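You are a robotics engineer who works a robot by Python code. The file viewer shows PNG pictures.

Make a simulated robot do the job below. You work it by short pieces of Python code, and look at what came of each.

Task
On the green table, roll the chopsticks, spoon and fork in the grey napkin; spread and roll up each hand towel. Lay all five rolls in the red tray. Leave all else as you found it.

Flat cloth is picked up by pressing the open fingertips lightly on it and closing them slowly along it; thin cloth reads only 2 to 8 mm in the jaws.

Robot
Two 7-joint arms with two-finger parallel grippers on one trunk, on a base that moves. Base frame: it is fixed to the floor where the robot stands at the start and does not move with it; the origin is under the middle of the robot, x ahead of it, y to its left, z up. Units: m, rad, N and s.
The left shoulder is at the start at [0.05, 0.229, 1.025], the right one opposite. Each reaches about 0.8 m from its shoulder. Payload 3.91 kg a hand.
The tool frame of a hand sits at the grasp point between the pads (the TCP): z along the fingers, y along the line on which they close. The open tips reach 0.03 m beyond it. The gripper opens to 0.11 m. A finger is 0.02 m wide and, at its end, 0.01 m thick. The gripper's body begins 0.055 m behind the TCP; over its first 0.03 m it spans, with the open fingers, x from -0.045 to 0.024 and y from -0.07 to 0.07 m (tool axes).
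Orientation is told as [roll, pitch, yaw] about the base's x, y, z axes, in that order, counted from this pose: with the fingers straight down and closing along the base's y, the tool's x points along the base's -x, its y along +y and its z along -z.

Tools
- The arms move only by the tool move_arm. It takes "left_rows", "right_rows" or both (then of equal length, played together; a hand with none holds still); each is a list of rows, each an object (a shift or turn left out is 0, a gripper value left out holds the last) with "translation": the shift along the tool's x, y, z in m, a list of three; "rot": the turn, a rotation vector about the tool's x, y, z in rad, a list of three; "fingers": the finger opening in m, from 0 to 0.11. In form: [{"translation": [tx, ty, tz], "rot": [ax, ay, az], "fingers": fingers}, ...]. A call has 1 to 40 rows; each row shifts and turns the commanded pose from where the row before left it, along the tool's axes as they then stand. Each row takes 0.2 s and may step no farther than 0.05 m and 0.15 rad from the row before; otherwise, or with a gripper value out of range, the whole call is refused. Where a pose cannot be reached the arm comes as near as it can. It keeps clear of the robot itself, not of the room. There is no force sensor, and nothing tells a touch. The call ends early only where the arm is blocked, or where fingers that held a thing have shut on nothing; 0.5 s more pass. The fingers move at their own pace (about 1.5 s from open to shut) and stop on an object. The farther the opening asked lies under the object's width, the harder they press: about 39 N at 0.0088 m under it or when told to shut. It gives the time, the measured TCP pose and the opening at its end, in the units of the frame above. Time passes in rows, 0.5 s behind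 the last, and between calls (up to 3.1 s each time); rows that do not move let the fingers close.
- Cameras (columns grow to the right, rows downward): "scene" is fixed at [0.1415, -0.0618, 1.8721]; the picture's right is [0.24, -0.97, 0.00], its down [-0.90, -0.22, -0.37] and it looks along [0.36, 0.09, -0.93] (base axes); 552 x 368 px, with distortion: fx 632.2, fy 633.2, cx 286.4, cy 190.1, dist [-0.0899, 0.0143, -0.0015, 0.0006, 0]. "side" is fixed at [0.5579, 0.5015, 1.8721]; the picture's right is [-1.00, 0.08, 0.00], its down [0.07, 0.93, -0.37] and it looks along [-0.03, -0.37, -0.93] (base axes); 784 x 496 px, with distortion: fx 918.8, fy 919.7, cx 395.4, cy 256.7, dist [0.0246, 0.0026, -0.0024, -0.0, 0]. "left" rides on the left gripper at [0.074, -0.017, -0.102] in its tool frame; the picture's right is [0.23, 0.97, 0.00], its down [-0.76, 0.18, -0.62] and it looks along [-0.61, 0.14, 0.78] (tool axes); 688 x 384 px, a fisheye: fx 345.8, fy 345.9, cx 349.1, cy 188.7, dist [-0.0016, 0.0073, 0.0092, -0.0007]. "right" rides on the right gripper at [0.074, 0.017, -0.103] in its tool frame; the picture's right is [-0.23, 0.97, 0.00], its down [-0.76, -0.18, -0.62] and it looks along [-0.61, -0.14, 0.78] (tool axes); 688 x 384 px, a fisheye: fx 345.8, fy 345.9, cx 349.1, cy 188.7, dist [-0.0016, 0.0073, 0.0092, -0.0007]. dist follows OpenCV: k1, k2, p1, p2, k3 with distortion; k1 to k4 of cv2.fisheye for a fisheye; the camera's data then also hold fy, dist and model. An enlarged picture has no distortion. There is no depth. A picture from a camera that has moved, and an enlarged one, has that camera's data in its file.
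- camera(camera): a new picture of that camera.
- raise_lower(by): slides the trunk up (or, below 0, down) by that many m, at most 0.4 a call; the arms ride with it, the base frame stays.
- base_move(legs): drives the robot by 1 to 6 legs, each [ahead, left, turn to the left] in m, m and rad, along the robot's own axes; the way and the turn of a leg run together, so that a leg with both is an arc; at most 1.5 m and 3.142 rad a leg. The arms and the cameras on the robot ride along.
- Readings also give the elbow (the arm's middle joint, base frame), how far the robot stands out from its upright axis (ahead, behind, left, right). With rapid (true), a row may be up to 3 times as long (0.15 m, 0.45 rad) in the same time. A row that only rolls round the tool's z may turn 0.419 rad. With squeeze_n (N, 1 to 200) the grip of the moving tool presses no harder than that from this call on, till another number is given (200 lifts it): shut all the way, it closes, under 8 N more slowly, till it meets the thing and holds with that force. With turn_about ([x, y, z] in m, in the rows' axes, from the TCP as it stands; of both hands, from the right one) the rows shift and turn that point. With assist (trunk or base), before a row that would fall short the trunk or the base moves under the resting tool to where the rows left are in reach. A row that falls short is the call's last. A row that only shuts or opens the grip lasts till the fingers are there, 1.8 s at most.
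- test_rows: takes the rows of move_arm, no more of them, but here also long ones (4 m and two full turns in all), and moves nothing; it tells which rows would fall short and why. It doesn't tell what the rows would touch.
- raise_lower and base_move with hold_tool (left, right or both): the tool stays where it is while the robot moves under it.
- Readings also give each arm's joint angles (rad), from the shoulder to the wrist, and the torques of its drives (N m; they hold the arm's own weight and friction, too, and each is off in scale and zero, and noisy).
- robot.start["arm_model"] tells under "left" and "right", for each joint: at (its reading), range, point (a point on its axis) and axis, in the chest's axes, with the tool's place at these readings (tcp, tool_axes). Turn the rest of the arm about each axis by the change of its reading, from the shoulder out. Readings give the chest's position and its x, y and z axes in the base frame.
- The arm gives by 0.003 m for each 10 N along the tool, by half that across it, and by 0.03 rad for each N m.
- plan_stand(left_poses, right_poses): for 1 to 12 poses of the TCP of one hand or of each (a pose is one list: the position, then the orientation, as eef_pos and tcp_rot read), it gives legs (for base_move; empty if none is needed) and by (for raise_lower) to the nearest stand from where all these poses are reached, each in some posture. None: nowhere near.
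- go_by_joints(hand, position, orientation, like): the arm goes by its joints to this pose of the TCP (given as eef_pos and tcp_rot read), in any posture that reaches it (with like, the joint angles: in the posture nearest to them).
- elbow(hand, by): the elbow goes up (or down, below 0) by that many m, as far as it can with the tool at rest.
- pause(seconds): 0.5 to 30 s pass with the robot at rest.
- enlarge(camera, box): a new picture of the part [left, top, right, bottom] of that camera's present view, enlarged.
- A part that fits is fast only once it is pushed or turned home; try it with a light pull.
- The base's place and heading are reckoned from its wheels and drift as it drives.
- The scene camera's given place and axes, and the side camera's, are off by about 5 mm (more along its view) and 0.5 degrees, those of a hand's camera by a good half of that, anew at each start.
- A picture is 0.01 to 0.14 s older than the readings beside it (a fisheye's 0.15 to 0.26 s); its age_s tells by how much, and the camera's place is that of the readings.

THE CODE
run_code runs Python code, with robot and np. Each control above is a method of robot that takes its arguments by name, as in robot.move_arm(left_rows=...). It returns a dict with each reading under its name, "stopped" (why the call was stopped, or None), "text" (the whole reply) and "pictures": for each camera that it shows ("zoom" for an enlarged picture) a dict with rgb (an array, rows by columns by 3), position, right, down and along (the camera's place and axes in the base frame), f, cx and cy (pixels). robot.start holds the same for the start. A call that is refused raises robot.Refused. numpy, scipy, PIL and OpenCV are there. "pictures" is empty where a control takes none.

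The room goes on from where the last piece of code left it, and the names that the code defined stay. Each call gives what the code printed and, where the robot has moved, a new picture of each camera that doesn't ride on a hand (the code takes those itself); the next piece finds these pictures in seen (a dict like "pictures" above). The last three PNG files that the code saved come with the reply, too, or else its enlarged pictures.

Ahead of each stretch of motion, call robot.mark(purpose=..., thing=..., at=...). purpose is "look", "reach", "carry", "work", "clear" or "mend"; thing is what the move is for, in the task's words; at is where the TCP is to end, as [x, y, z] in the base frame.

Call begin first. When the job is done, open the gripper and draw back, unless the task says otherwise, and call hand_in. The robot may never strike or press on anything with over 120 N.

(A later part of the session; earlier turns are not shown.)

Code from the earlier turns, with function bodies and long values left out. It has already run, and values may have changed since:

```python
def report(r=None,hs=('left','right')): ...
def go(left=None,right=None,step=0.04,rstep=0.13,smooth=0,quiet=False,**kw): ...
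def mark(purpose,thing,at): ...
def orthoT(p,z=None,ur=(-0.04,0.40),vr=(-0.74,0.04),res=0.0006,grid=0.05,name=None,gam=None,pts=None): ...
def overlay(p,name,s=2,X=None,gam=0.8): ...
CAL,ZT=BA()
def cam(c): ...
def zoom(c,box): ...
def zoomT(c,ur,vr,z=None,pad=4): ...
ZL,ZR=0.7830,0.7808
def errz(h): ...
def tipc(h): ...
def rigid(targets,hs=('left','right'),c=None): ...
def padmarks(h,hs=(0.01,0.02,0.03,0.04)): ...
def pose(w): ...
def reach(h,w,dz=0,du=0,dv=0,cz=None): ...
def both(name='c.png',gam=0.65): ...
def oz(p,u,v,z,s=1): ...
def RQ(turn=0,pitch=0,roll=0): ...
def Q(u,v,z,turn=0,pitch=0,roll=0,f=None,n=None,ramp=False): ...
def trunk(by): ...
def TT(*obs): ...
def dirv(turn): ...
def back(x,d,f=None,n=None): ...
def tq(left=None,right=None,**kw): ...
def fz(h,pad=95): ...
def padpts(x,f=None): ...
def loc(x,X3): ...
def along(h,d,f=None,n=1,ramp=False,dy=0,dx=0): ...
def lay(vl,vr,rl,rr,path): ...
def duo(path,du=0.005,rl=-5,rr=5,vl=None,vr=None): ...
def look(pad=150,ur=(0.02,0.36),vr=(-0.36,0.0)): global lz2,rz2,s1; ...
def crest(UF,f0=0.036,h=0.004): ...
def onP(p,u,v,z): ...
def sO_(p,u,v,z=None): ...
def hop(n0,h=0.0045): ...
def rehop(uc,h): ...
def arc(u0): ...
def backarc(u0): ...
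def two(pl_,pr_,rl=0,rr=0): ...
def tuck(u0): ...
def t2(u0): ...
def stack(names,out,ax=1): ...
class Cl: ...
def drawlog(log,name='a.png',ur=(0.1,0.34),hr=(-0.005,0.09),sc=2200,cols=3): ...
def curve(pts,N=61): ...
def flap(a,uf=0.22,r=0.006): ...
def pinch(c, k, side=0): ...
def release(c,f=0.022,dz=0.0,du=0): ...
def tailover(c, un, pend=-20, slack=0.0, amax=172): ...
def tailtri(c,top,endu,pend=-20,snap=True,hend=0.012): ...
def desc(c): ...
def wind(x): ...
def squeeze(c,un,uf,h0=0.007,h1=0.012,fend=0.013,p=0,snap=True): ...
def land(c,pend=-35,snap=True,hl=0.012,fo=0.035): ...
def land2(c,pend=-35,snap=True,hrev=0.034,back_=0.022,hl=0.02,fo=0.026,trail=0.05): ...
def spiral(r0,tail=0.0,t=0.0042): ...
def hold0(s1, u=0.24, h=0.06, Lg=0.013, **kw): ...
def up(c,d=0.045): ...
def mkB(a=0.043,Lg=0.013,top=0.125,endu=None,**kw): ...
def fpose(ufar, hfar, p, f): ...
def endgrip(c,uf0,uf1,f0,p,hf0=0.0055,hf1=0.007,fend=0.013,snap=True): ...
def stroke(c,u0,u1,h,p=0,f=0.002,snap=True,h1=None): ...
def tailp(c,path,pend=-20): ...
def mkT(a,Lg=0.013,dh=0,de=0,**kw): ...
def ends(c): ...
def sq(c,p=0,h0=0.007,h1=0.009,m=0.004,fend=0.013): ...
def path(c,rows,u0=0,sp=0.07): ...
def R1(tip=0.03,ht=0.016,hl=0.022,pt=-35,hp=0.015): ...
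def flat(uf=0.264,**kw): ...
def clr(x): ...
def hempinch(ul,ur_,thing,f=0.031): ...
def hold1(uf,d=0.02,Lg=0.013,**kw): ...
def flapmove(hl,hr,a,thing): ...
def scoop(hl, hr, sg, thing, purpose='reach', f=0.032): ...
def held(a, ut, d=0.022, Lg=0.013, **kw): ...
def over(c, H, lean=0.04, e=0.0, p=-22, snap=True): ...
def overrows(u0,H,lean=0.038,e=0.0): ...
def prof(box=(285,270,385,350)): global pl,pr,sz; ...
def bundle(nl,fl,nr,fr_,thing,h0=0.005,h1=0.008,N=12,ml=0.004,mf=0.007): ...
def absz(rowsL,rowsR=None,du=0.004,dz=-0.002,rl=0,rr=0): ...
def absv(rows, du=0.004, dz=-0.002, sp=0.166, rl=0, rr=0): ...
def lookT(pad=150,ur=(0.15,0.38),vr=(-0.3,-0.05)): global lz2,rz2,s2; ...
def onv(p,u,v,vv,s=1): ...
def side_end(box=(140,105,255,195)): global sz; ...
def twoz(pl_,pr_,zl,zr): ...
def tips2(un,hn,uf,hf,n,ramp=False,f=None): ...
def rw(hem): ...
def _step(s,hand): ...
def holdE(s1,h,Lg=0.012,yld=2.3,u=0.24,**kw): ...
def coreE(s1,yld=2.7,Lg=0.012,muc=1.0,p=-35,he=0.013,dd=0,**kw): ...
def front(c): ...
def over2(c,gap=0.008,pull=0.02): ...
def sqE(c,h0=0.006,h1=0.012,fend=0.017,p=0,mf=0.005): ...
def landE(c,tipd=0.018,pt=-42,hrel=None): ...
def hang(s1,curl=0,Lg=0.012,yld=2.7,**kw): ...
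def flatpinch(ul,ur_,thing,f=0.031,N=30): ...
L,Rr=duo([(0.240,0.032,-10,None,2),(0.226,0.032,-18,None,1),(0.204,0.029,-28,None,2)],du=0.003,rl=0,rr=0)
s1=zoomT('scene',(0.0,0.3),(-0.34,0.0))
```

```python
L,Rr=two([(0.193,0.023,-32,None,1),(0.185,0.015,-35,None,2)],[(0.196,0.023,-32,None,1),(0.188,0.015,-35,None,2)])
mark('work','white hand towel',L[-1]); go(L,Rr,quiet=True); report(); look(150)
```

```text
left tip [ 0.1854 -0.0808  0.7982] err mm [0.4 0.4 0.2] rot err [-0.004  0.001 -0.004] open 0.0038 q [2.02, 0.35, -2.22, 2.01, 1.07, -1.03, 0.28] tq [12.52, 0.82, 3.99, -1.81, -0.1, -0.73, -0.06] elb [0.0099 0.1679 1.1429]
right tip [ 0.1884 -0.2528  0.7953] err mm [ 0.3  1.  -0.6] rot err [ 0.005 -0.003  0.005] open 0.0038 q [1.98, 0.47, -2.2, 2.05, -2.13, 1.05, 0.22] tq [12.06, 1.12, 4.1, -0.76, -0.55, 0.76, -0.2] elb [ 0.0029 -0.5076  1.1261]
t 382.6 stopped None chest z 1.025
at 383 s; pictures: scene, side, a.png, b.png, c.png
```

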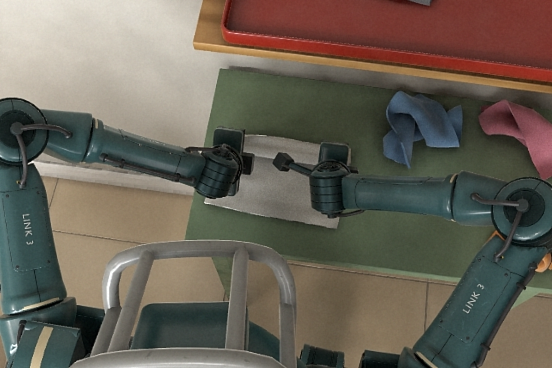

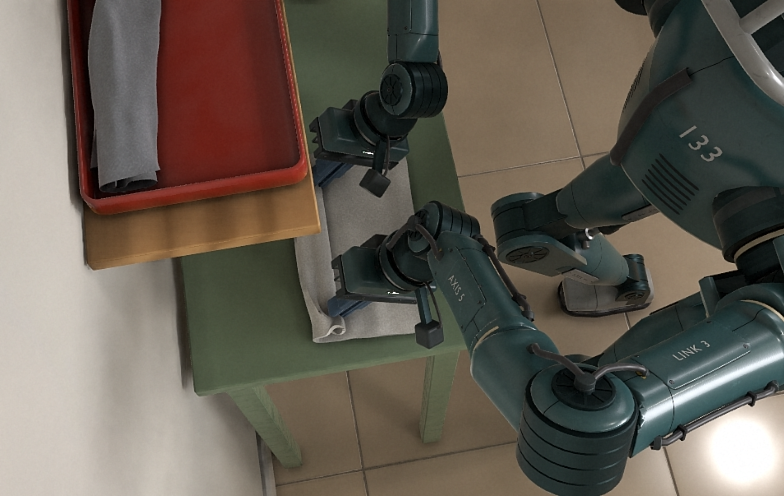

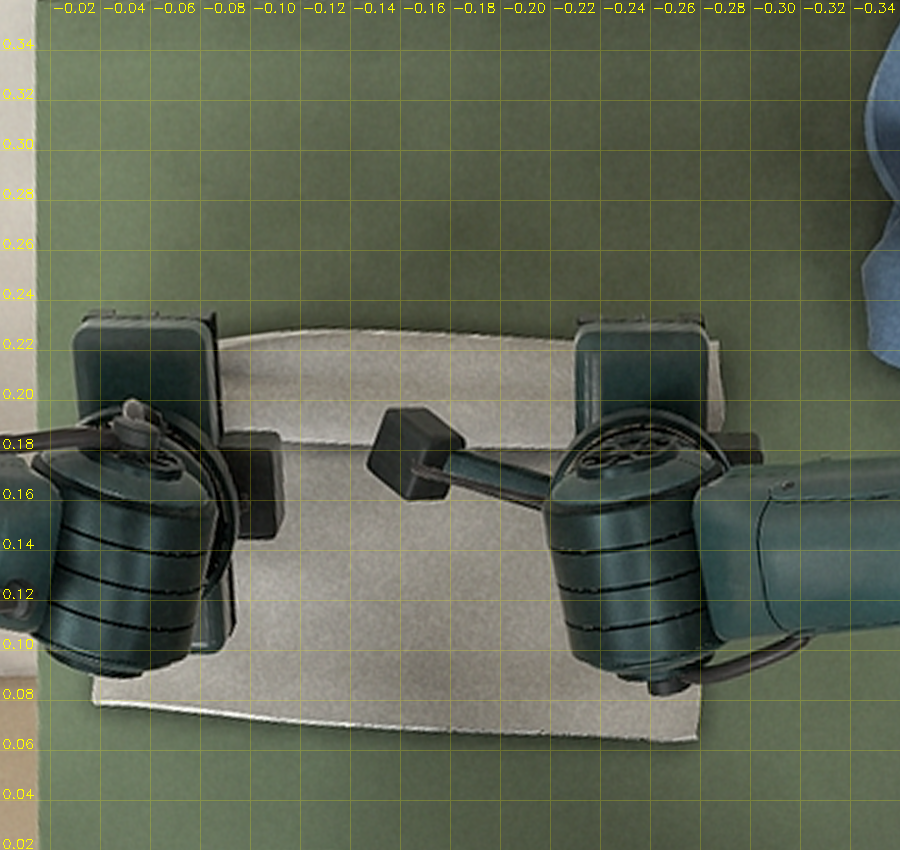

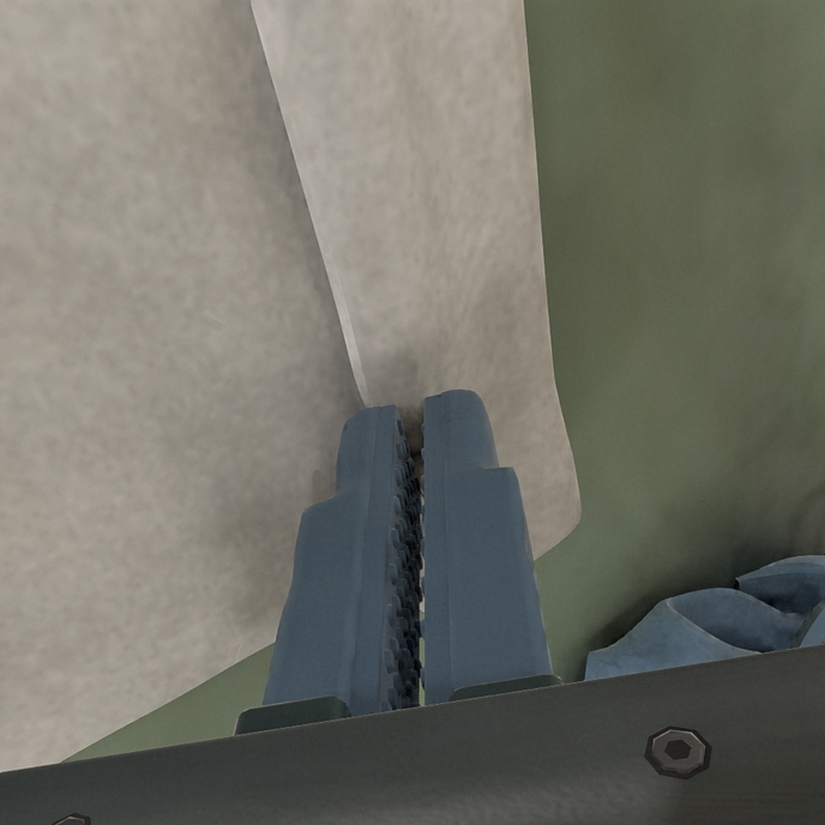

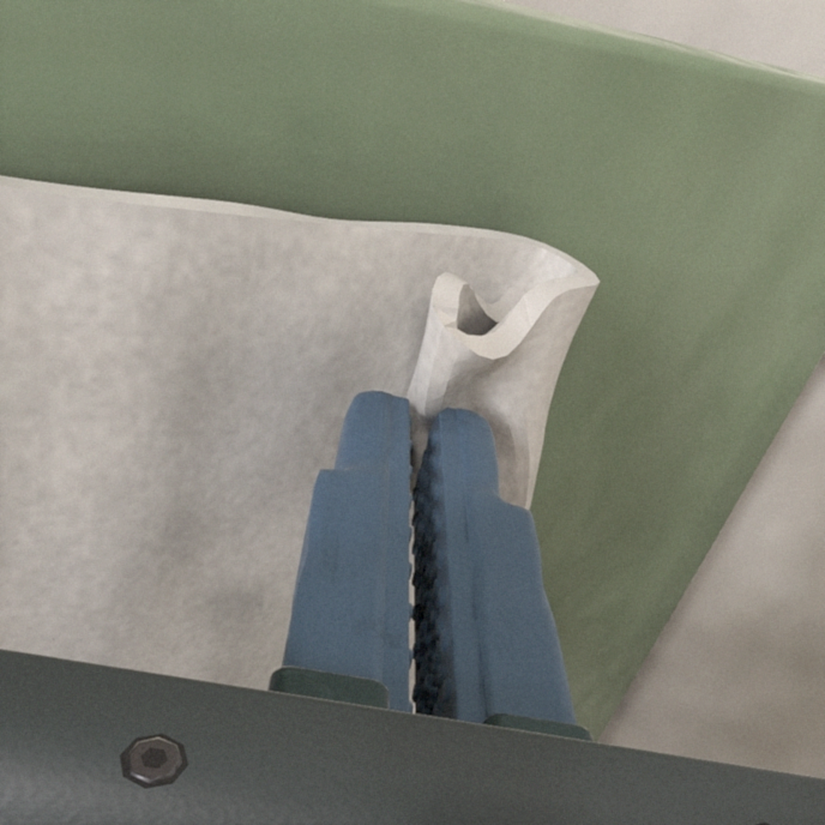

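```python
sz=zoom('side',(290,285,380,355)); overlay(sz,'a.png',1.0)
p=zoom('left',(330,90,470,230)); overlay(p,'b.png',1.2)
p=zoom('right',(280,20,460,260)); overlay(p,'c.png',1.2)
```

```text
at 383 s; pictures: a.png, b.png, c.png
```

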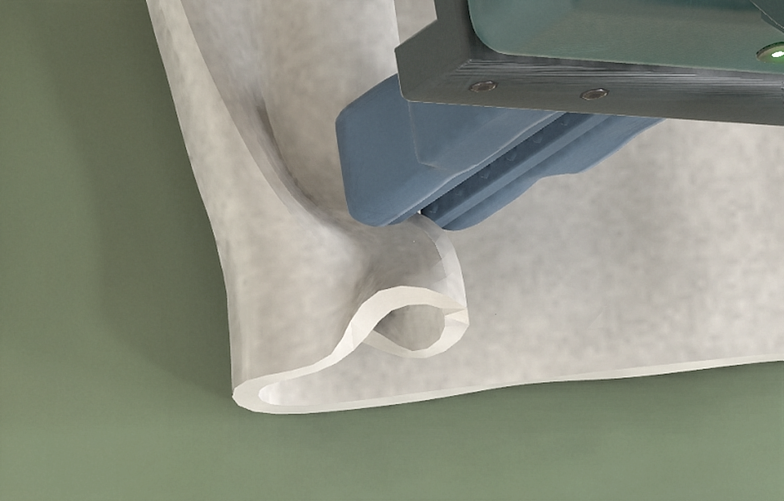

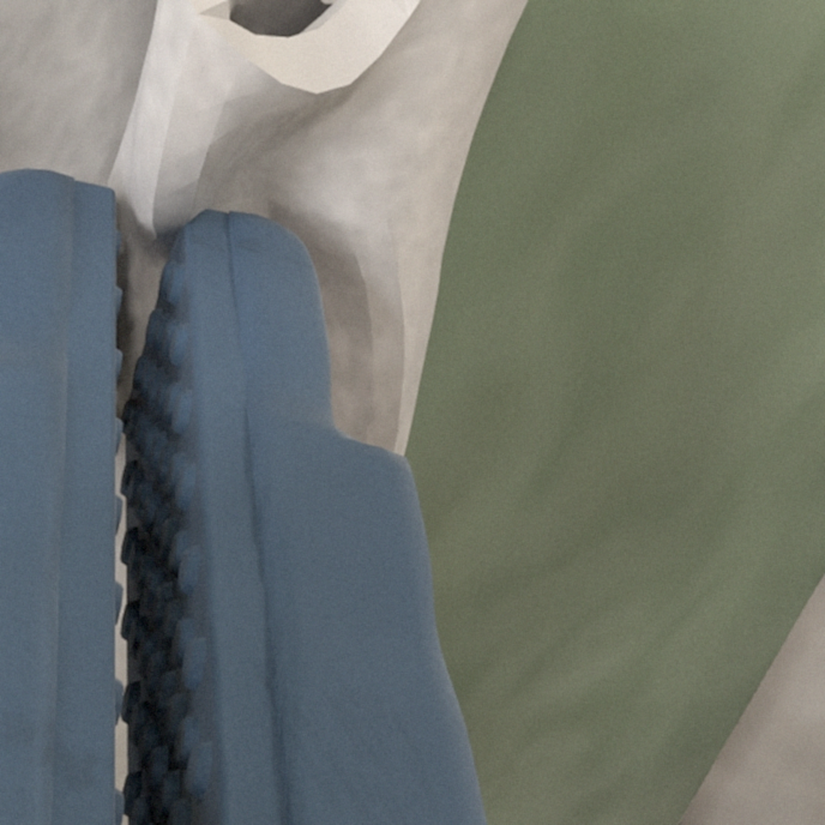

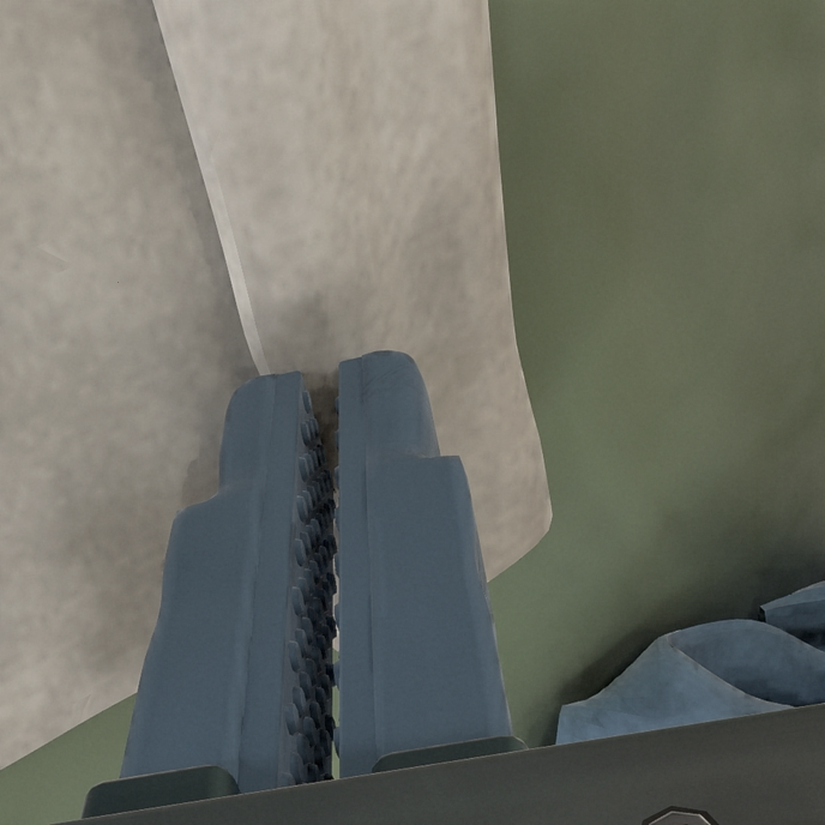

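```python
rel=lambda u:[(u-0.006,0.019,-35,0.022,3),(u-0.03,0.045,-28,0.03,2),(0.105,0.05,-10,0.032,2)]
L,Rr=two(rel(0.185),rel(0.188)); mark('clear','white hand towel',L[-1]); go(L,Rr,quiet=True,squeeze_n=200); report()
sz=zoom('side',(280,260,440,370)); overlay(sz,'a.png',1.2)
pl,pr=both('b.png',0.8)
s1=zoomT('scene',(0.02,0.36),(-0.36,0.0)); orthoT(s1,ZT+0.01,(0.02,0.36),(-0.36,0.0),0.0004,0.02,name='c.png',gam=0.9)
```

```text
left tip [ 0.1053 -0.08    0.8324] err mm [ 0.2  1.1 -0.6] rot err [ 0.    -0.003 -0.004] open 0.0329 q [2.08, 0.44, -2.05, 1.99, 1.73, -1.15, -0.12] tq [12.01, -0.06, 5.45, -2.51, -0.28, -0.06, -0.02] elb [-0.006   0.1905  1.1579]
right tip [ 0.1054 -0.2536  0.8297] err mm [ 0.4  0.4 -1.1] rot err [-0.     0.001  0.001] open 0.0327 q [2.06, 0.54, -2.05, 2.04, -1.45, 1.18, -0.16] tq [12.08, -0.13, 5.23, -0.8, -0.3, -0.04, -0.18] elb [-0.015  -0.5248  1.147 ]
t 384.7 stopped None chest z 1.0249
at 385 s; pictures: scene, side, a.png, b.png, c.png
```

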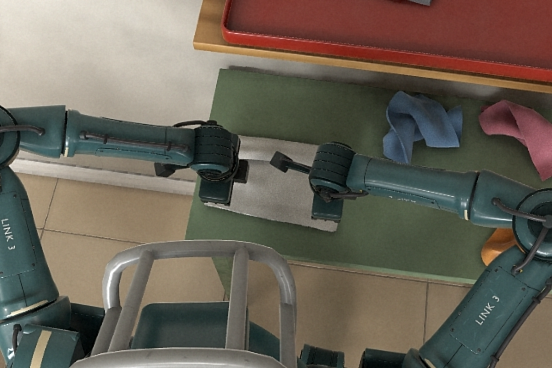

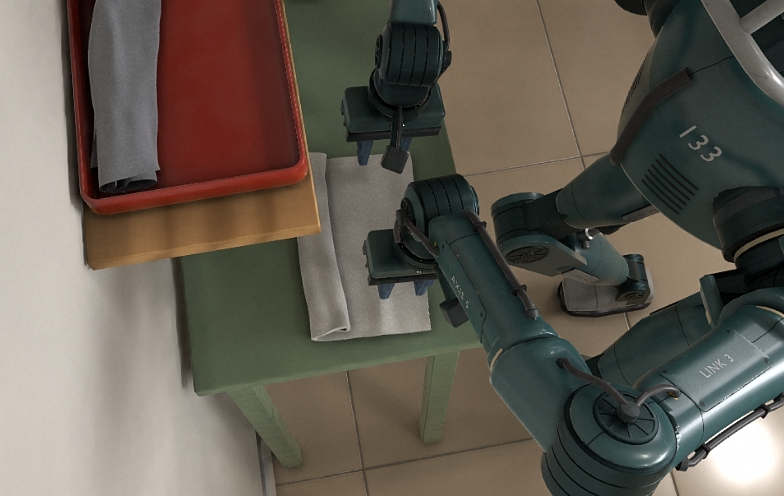

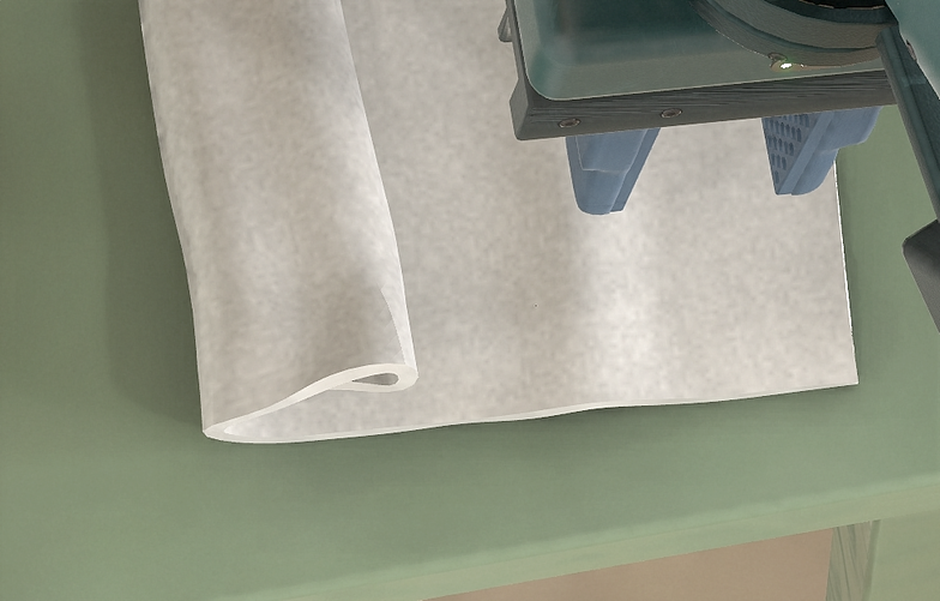

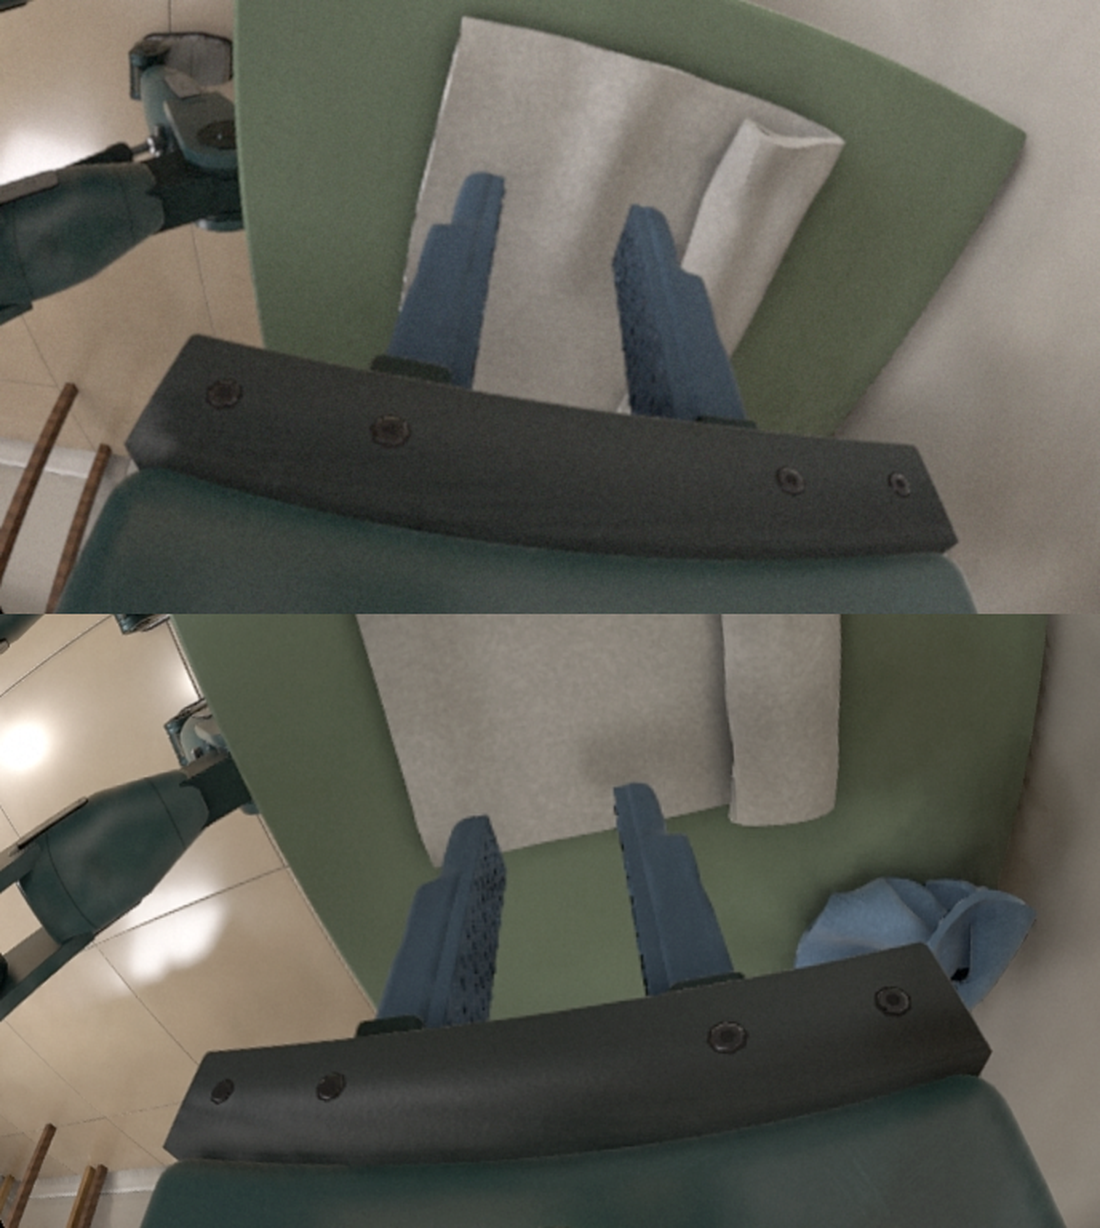

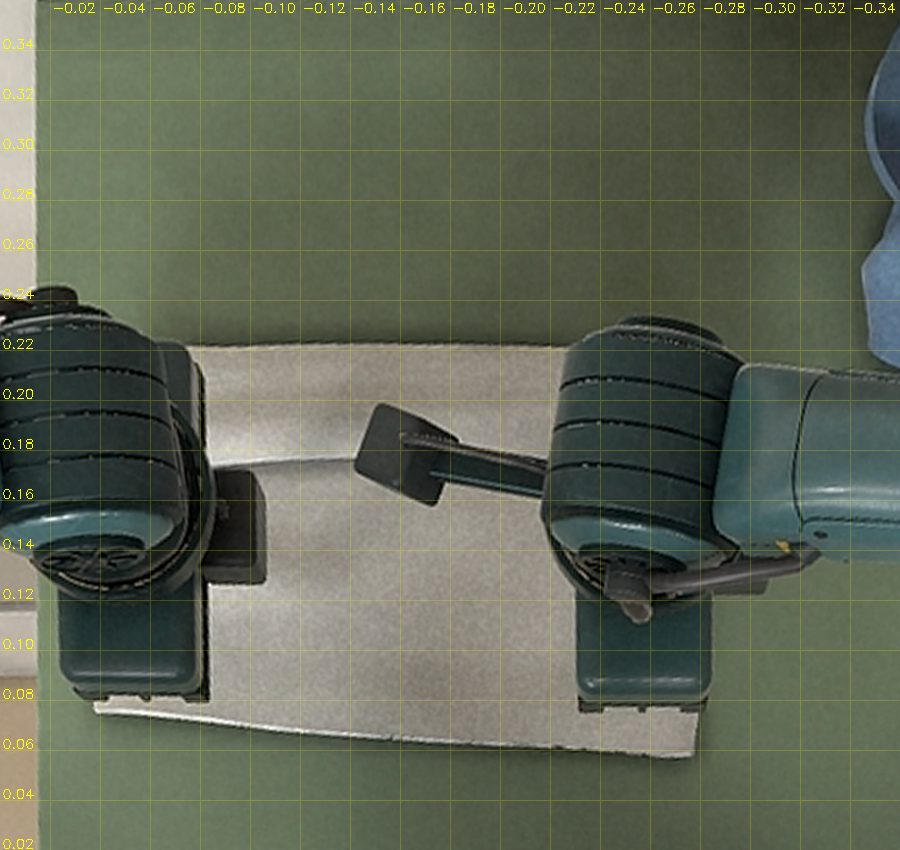

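```python
pl=cam('left'); pr=cam('right')
orthoT(pl,ZL+0.003,(0.02,0.28),(-0.16,0.0),0.0003,0.02,name='a.png',gam=0.9)
orthoT(pr,ZR+0.003,(0.02,0.28),(-0.34,-0.1),0.0003,0.02,name='b.png',gam=0.9)
```

```text
at 385 s; pictures: a.png, b.png
```

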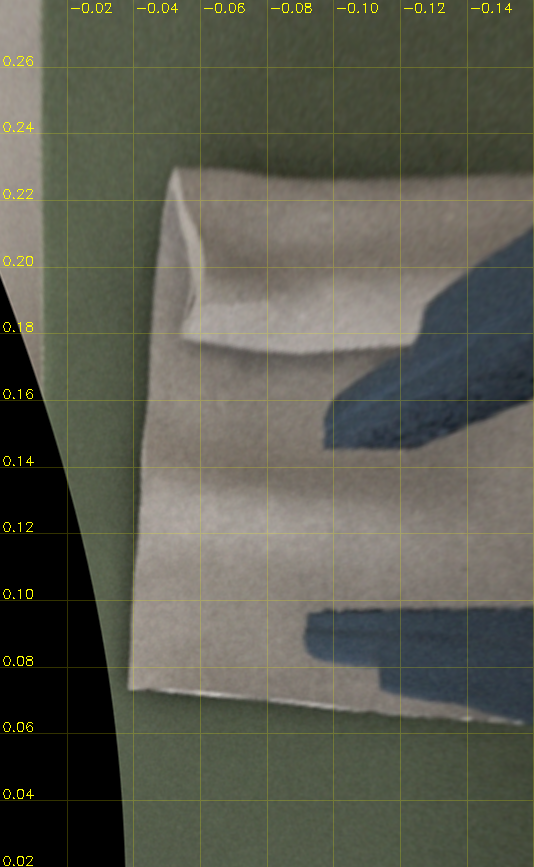

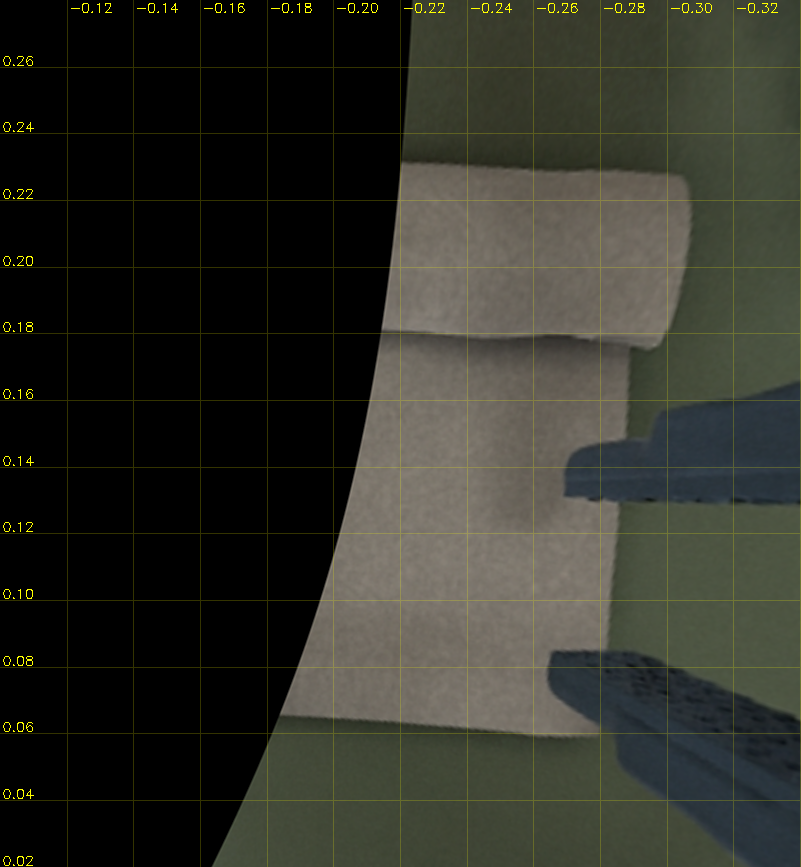

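```python
VL,VR=-0.078,-0.246
scoop(0.0705,0.0605,-1,'white hand towel'); report(); look(150)
```

```text
left tip [ 0.0916 -0.0776  0.7853] err mm [0.6 0.4 0.7] rot err [ 0.001  0.    -0.001] open 0.0029 q [1.96, 0.42, -2.09, 1.93, 1.77, -1.13, -0.19] tq [10.84, 0.11, 4.49, -1.56, -0.01, -0.13, -0.06] elb [0.0097 0.1858 1.1282]
right tip [ 0.0821 -0.2453  0.7832] err mm [0.9 0.6 1.2] rot err [ 0.003 -0.007 -0.   ] open 0.0042 q [1.96, 0.49, -2.09, 2.0, -1.42, 1.14, -0.17] tq [9.86, -0.13, 2.99, 0.44, 0.16, 0.23, -0.18] elb [ 0.0023 -0.5124  1.123 ]
t 387.8 stopped None chest z 1.0257
left tip [ 0.0916 -0.0776  0.7853] err mm [0.6 0.4 0.7] rot err [ 0.001  0.    -0.001] open 0.0029 q [1.96, 0.42, -2.09, 1.93, 1.77, -1.13, -0.19] tq [10.84, 0.11, 4.49, -1.56, -0.01, -0.13, -0.06] elb [0.0097 0.1858 1.1282]
right tip [ 0.0821 -0.2453  0.7832] err mm [0.9 0.6 1.2] rot err [ 0.003 -0.007 -0.   ] open 0.0042 q [1.96, 0.49, -2.09, 2.0, -1.42, 1.14, -0.17] tq [9.86, -0.13, 2.99, 0.44, 0.16, 0.23, -0.18] elb [ 0.0023 -0.5124  1.123 ]
t 387.8 stopped None chest z 1.0257
at 388 s; pictures: scene, side, a.png, b.png, c.png
```

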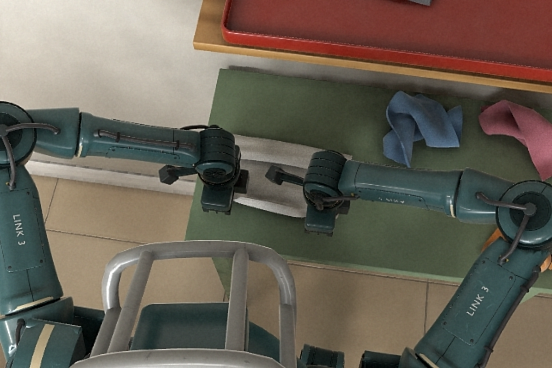

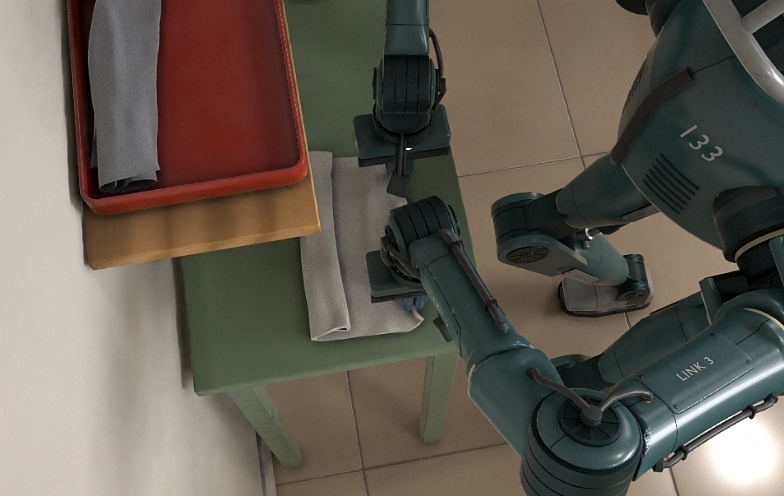

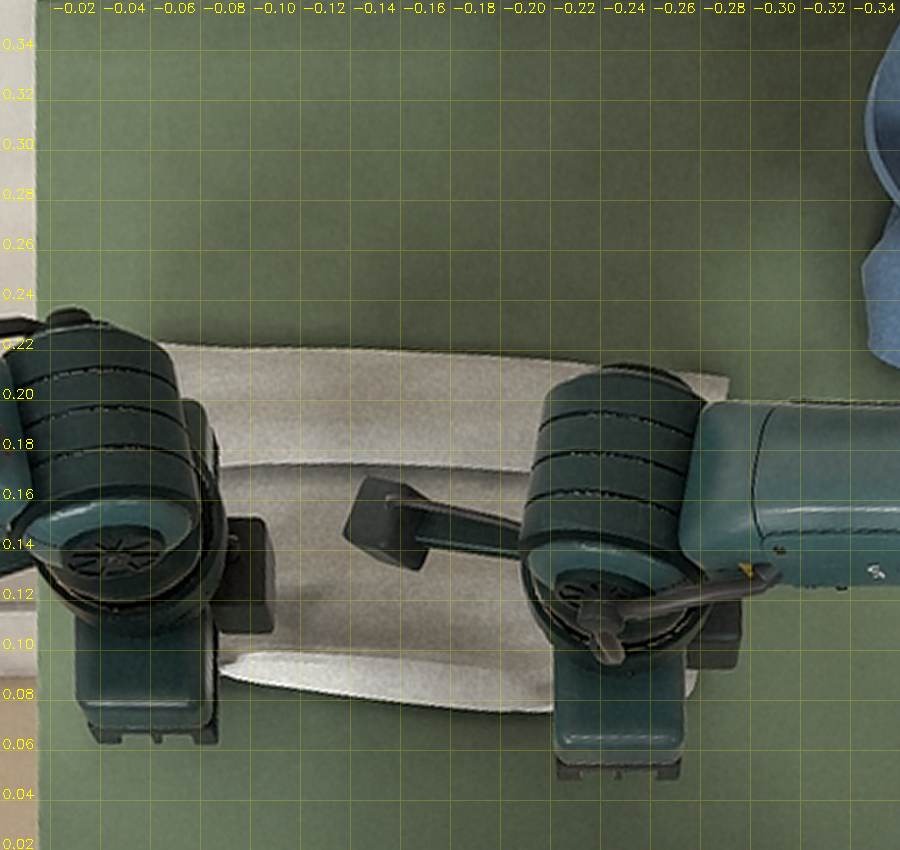

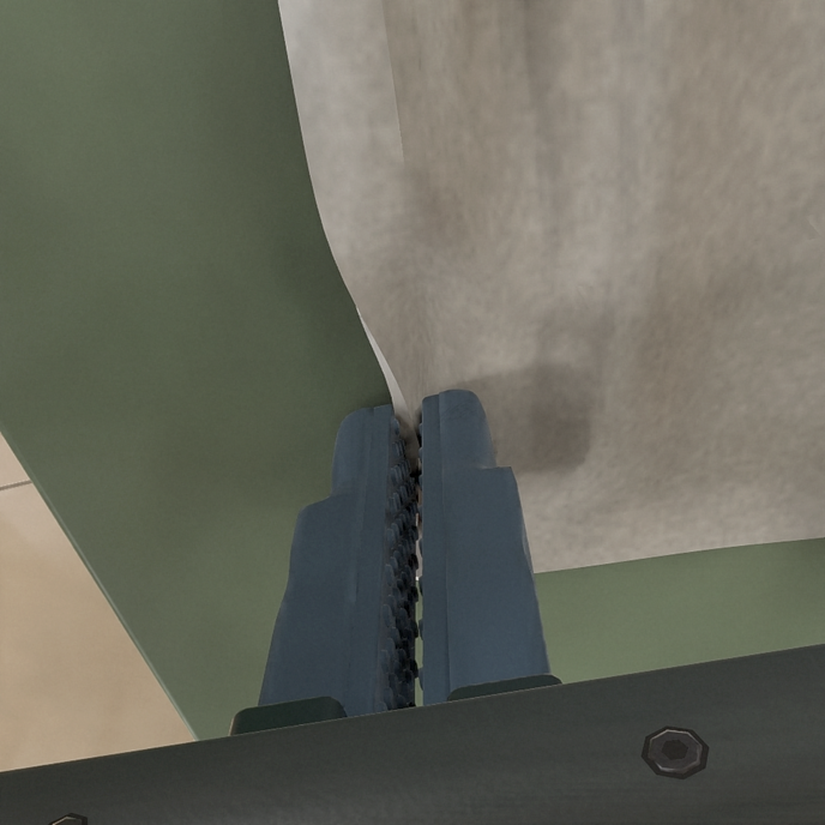

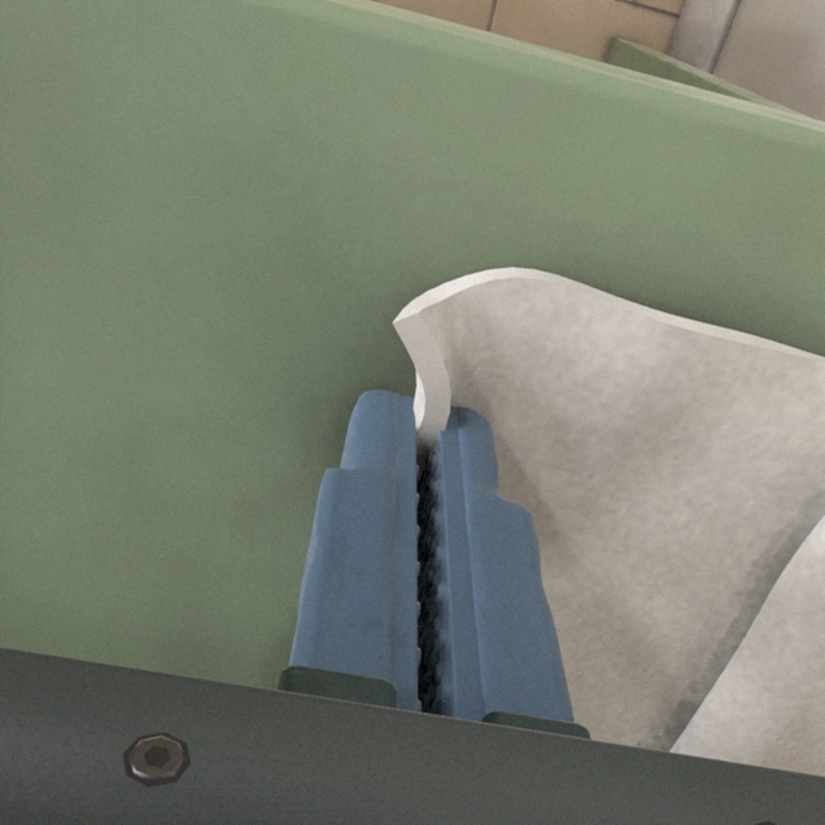

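```python
pl_=[(0.104,0.022,-4,None,1),(0.135,0.056,-13,None,2),(0.172,0.078,-22,None,2),(0.193,0.067,-26,None,1),(0.213,0.052,-26,None,1),(0.229,0.030,-20,None,2)]
pr_=[(0.095,0.024,-4,None,1),(0.130,0.063,-13,None,2),(0.172,0.087,-22,None,2),(0.195,0.075,-26,None,1),(0.217,0.058,-26,None,1),(0.236,0.033,-20,None,2)]
L,Rr=two(pl_,pr_); print([clr(x) for x in L+Rr]); mark('work','white hand towel',L[-1]); go(L,Rr,quiet=True); report(); look(150)
```

```text
[0.091, 0.076, 0.066, 0.07, 0.067, 0.06, 0.098, 0.077, 0.063, 0.065, 0.061, 0.058]
left tip [ 0.2298 -0.0773  0.8116] err mm [ 0.7  0.7 -1.4] rot err [ 0.    -0.002 -0.   ] open 0.0029 q [1.96, 0.35, -2.12, 1.65, 1.57, -1.04, -0.28] tq [15.55, 1.06, 5.46, -2.56, -0.31, -0.39, -0.07] elb [0.0156 0.1653 1.1299]
right tip [ 0.2362 -0.2456  0.8123] err mm [-0.   0.3 -1.6] rot err [ 0.005 -0.007  0.004] open 0.004 q [1.94, 0.41, -2.09, 1.65, -1.6, 1.05, -0.32] tq [14.17, 1.74, 4.89, -2.02, -0.56, 0.08, -0.32] elb [ 0.0129 -0.4886  1.122 ]
t 390.1 stopped None chest z 1.0253
at 390 s; pictures: scene, side, a.png, b.png, c.png
```

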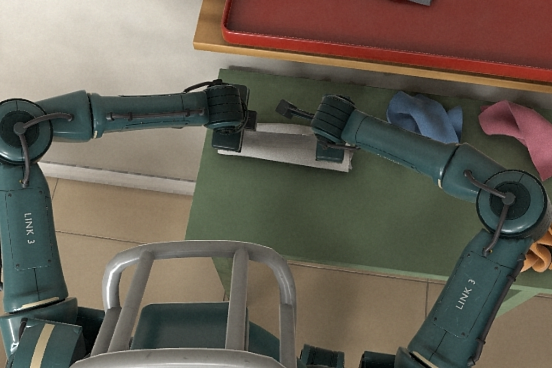

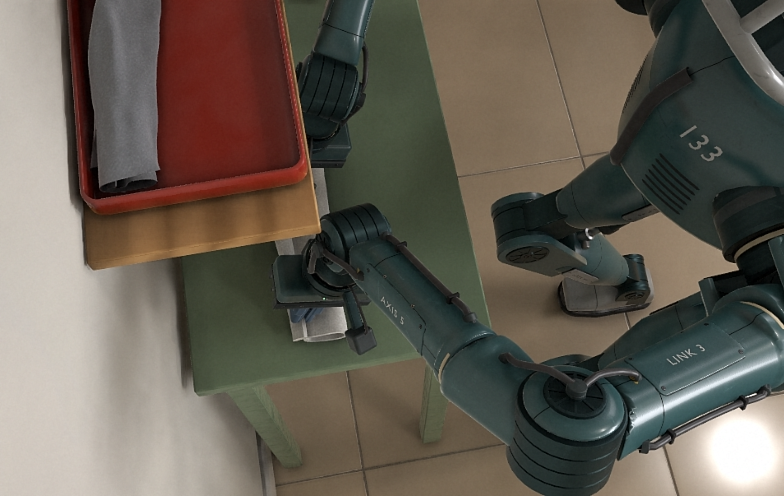

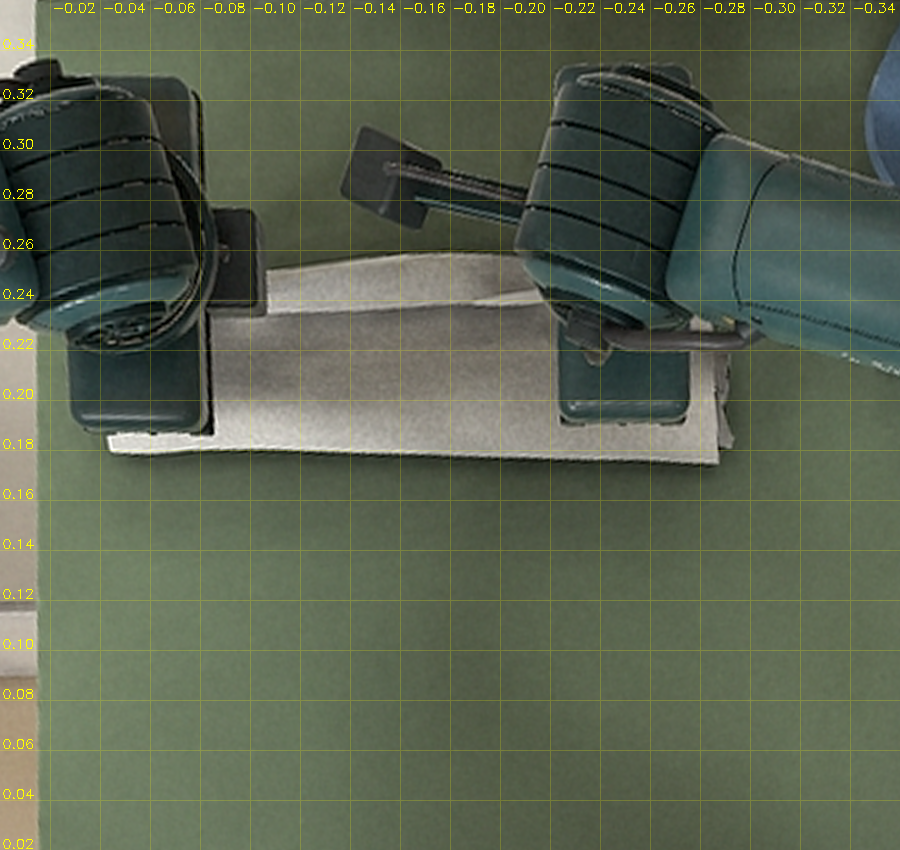

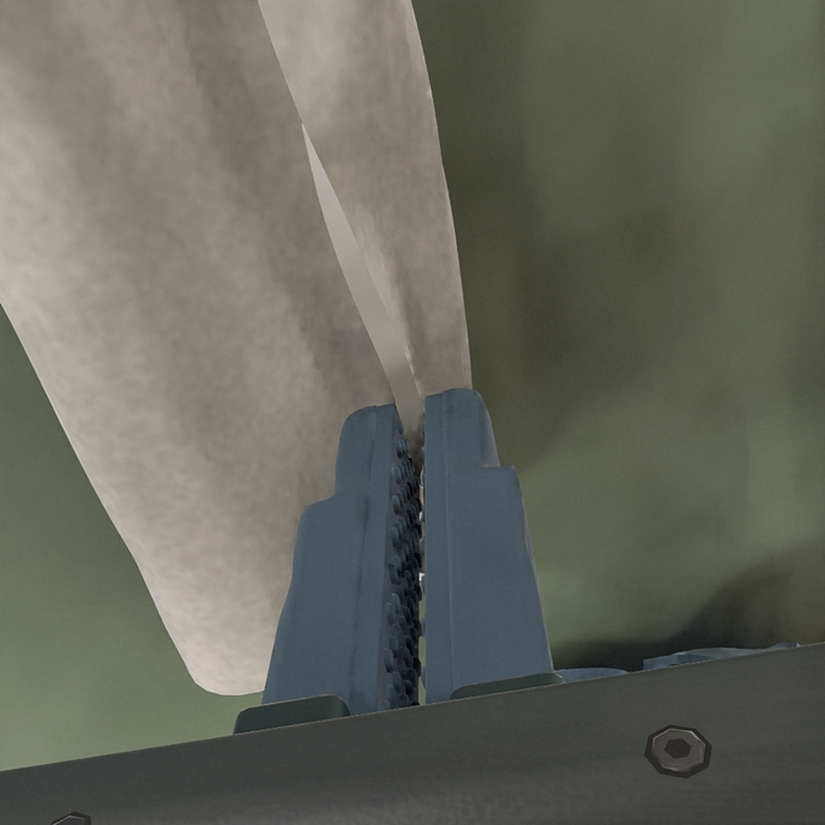

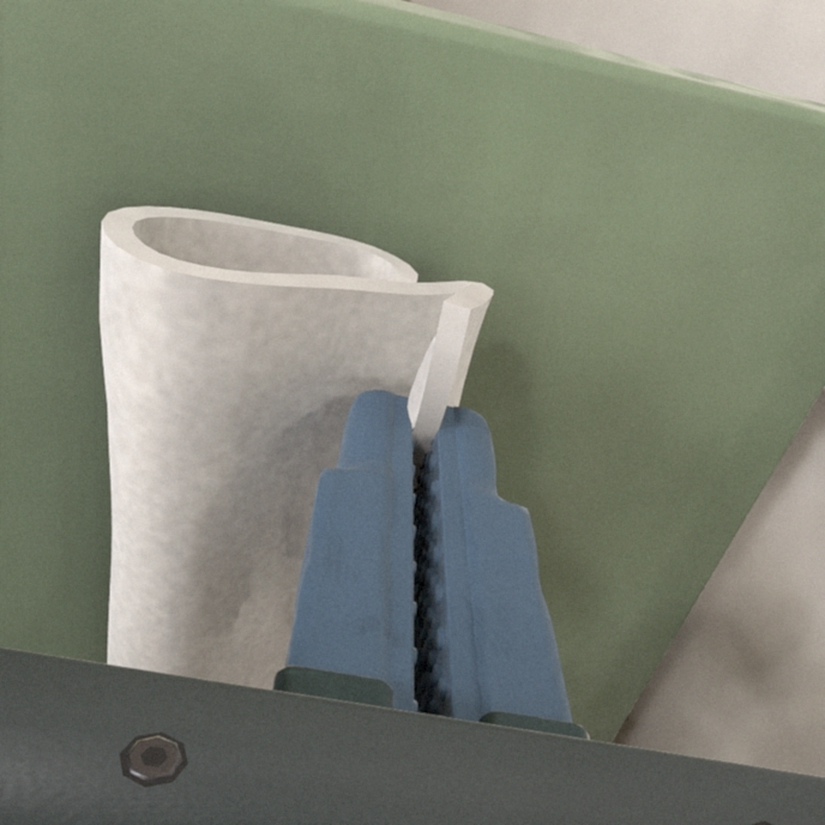

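```python
pl_=[(0.238,0.022,-10,None,1),(0.244,0.015,2,None,2)]
pr_=[(0.247,0.023,-10,None,1),(0.254,0.015,2,None,2)]
L,Rr=two(pl_,pr_); print([clr(x) for x in L+Rr]); mark('work','white hand towel',L[-1]); go(L,Rr,quiet=True); report(); look(150)
```

```text
[0.053, 0.057, 0.055, 0.059]
left tip [ 0.2442 -0.0776  0.7969] err mm [ 0.2  0.3 -1.1] rot err [ 0.005 -0.001 -0.   ] open 0.0029 q [1.8, 0.21, -2.02, 1.13, 1.98, -1.34, -0.76] tq [17.47, 1.55, 4.16, -2.32, -0.37, -0.4, 0.01] elb [0.0389 0.1229 1.084 ]
right tip [ 0.2541 -0.2456  0.7946] err mm [ 0.1  0.2 -1.2] rot err [ 0.007 -0.001  0.003] open 0.004 q [1.76, 0.25, -1.98, 1.1, -1.2, 1.36, -0.8] tq [16.56, 2.33, 4.18, -1.83, -0.45, 0.28, -0.14] elb [ 0.0385 -0.4385  1.0752]
t 391.4 stopped None chest z 1.0243
at 391 s; pictures: scene, side, a.png, b.png, c.png
```

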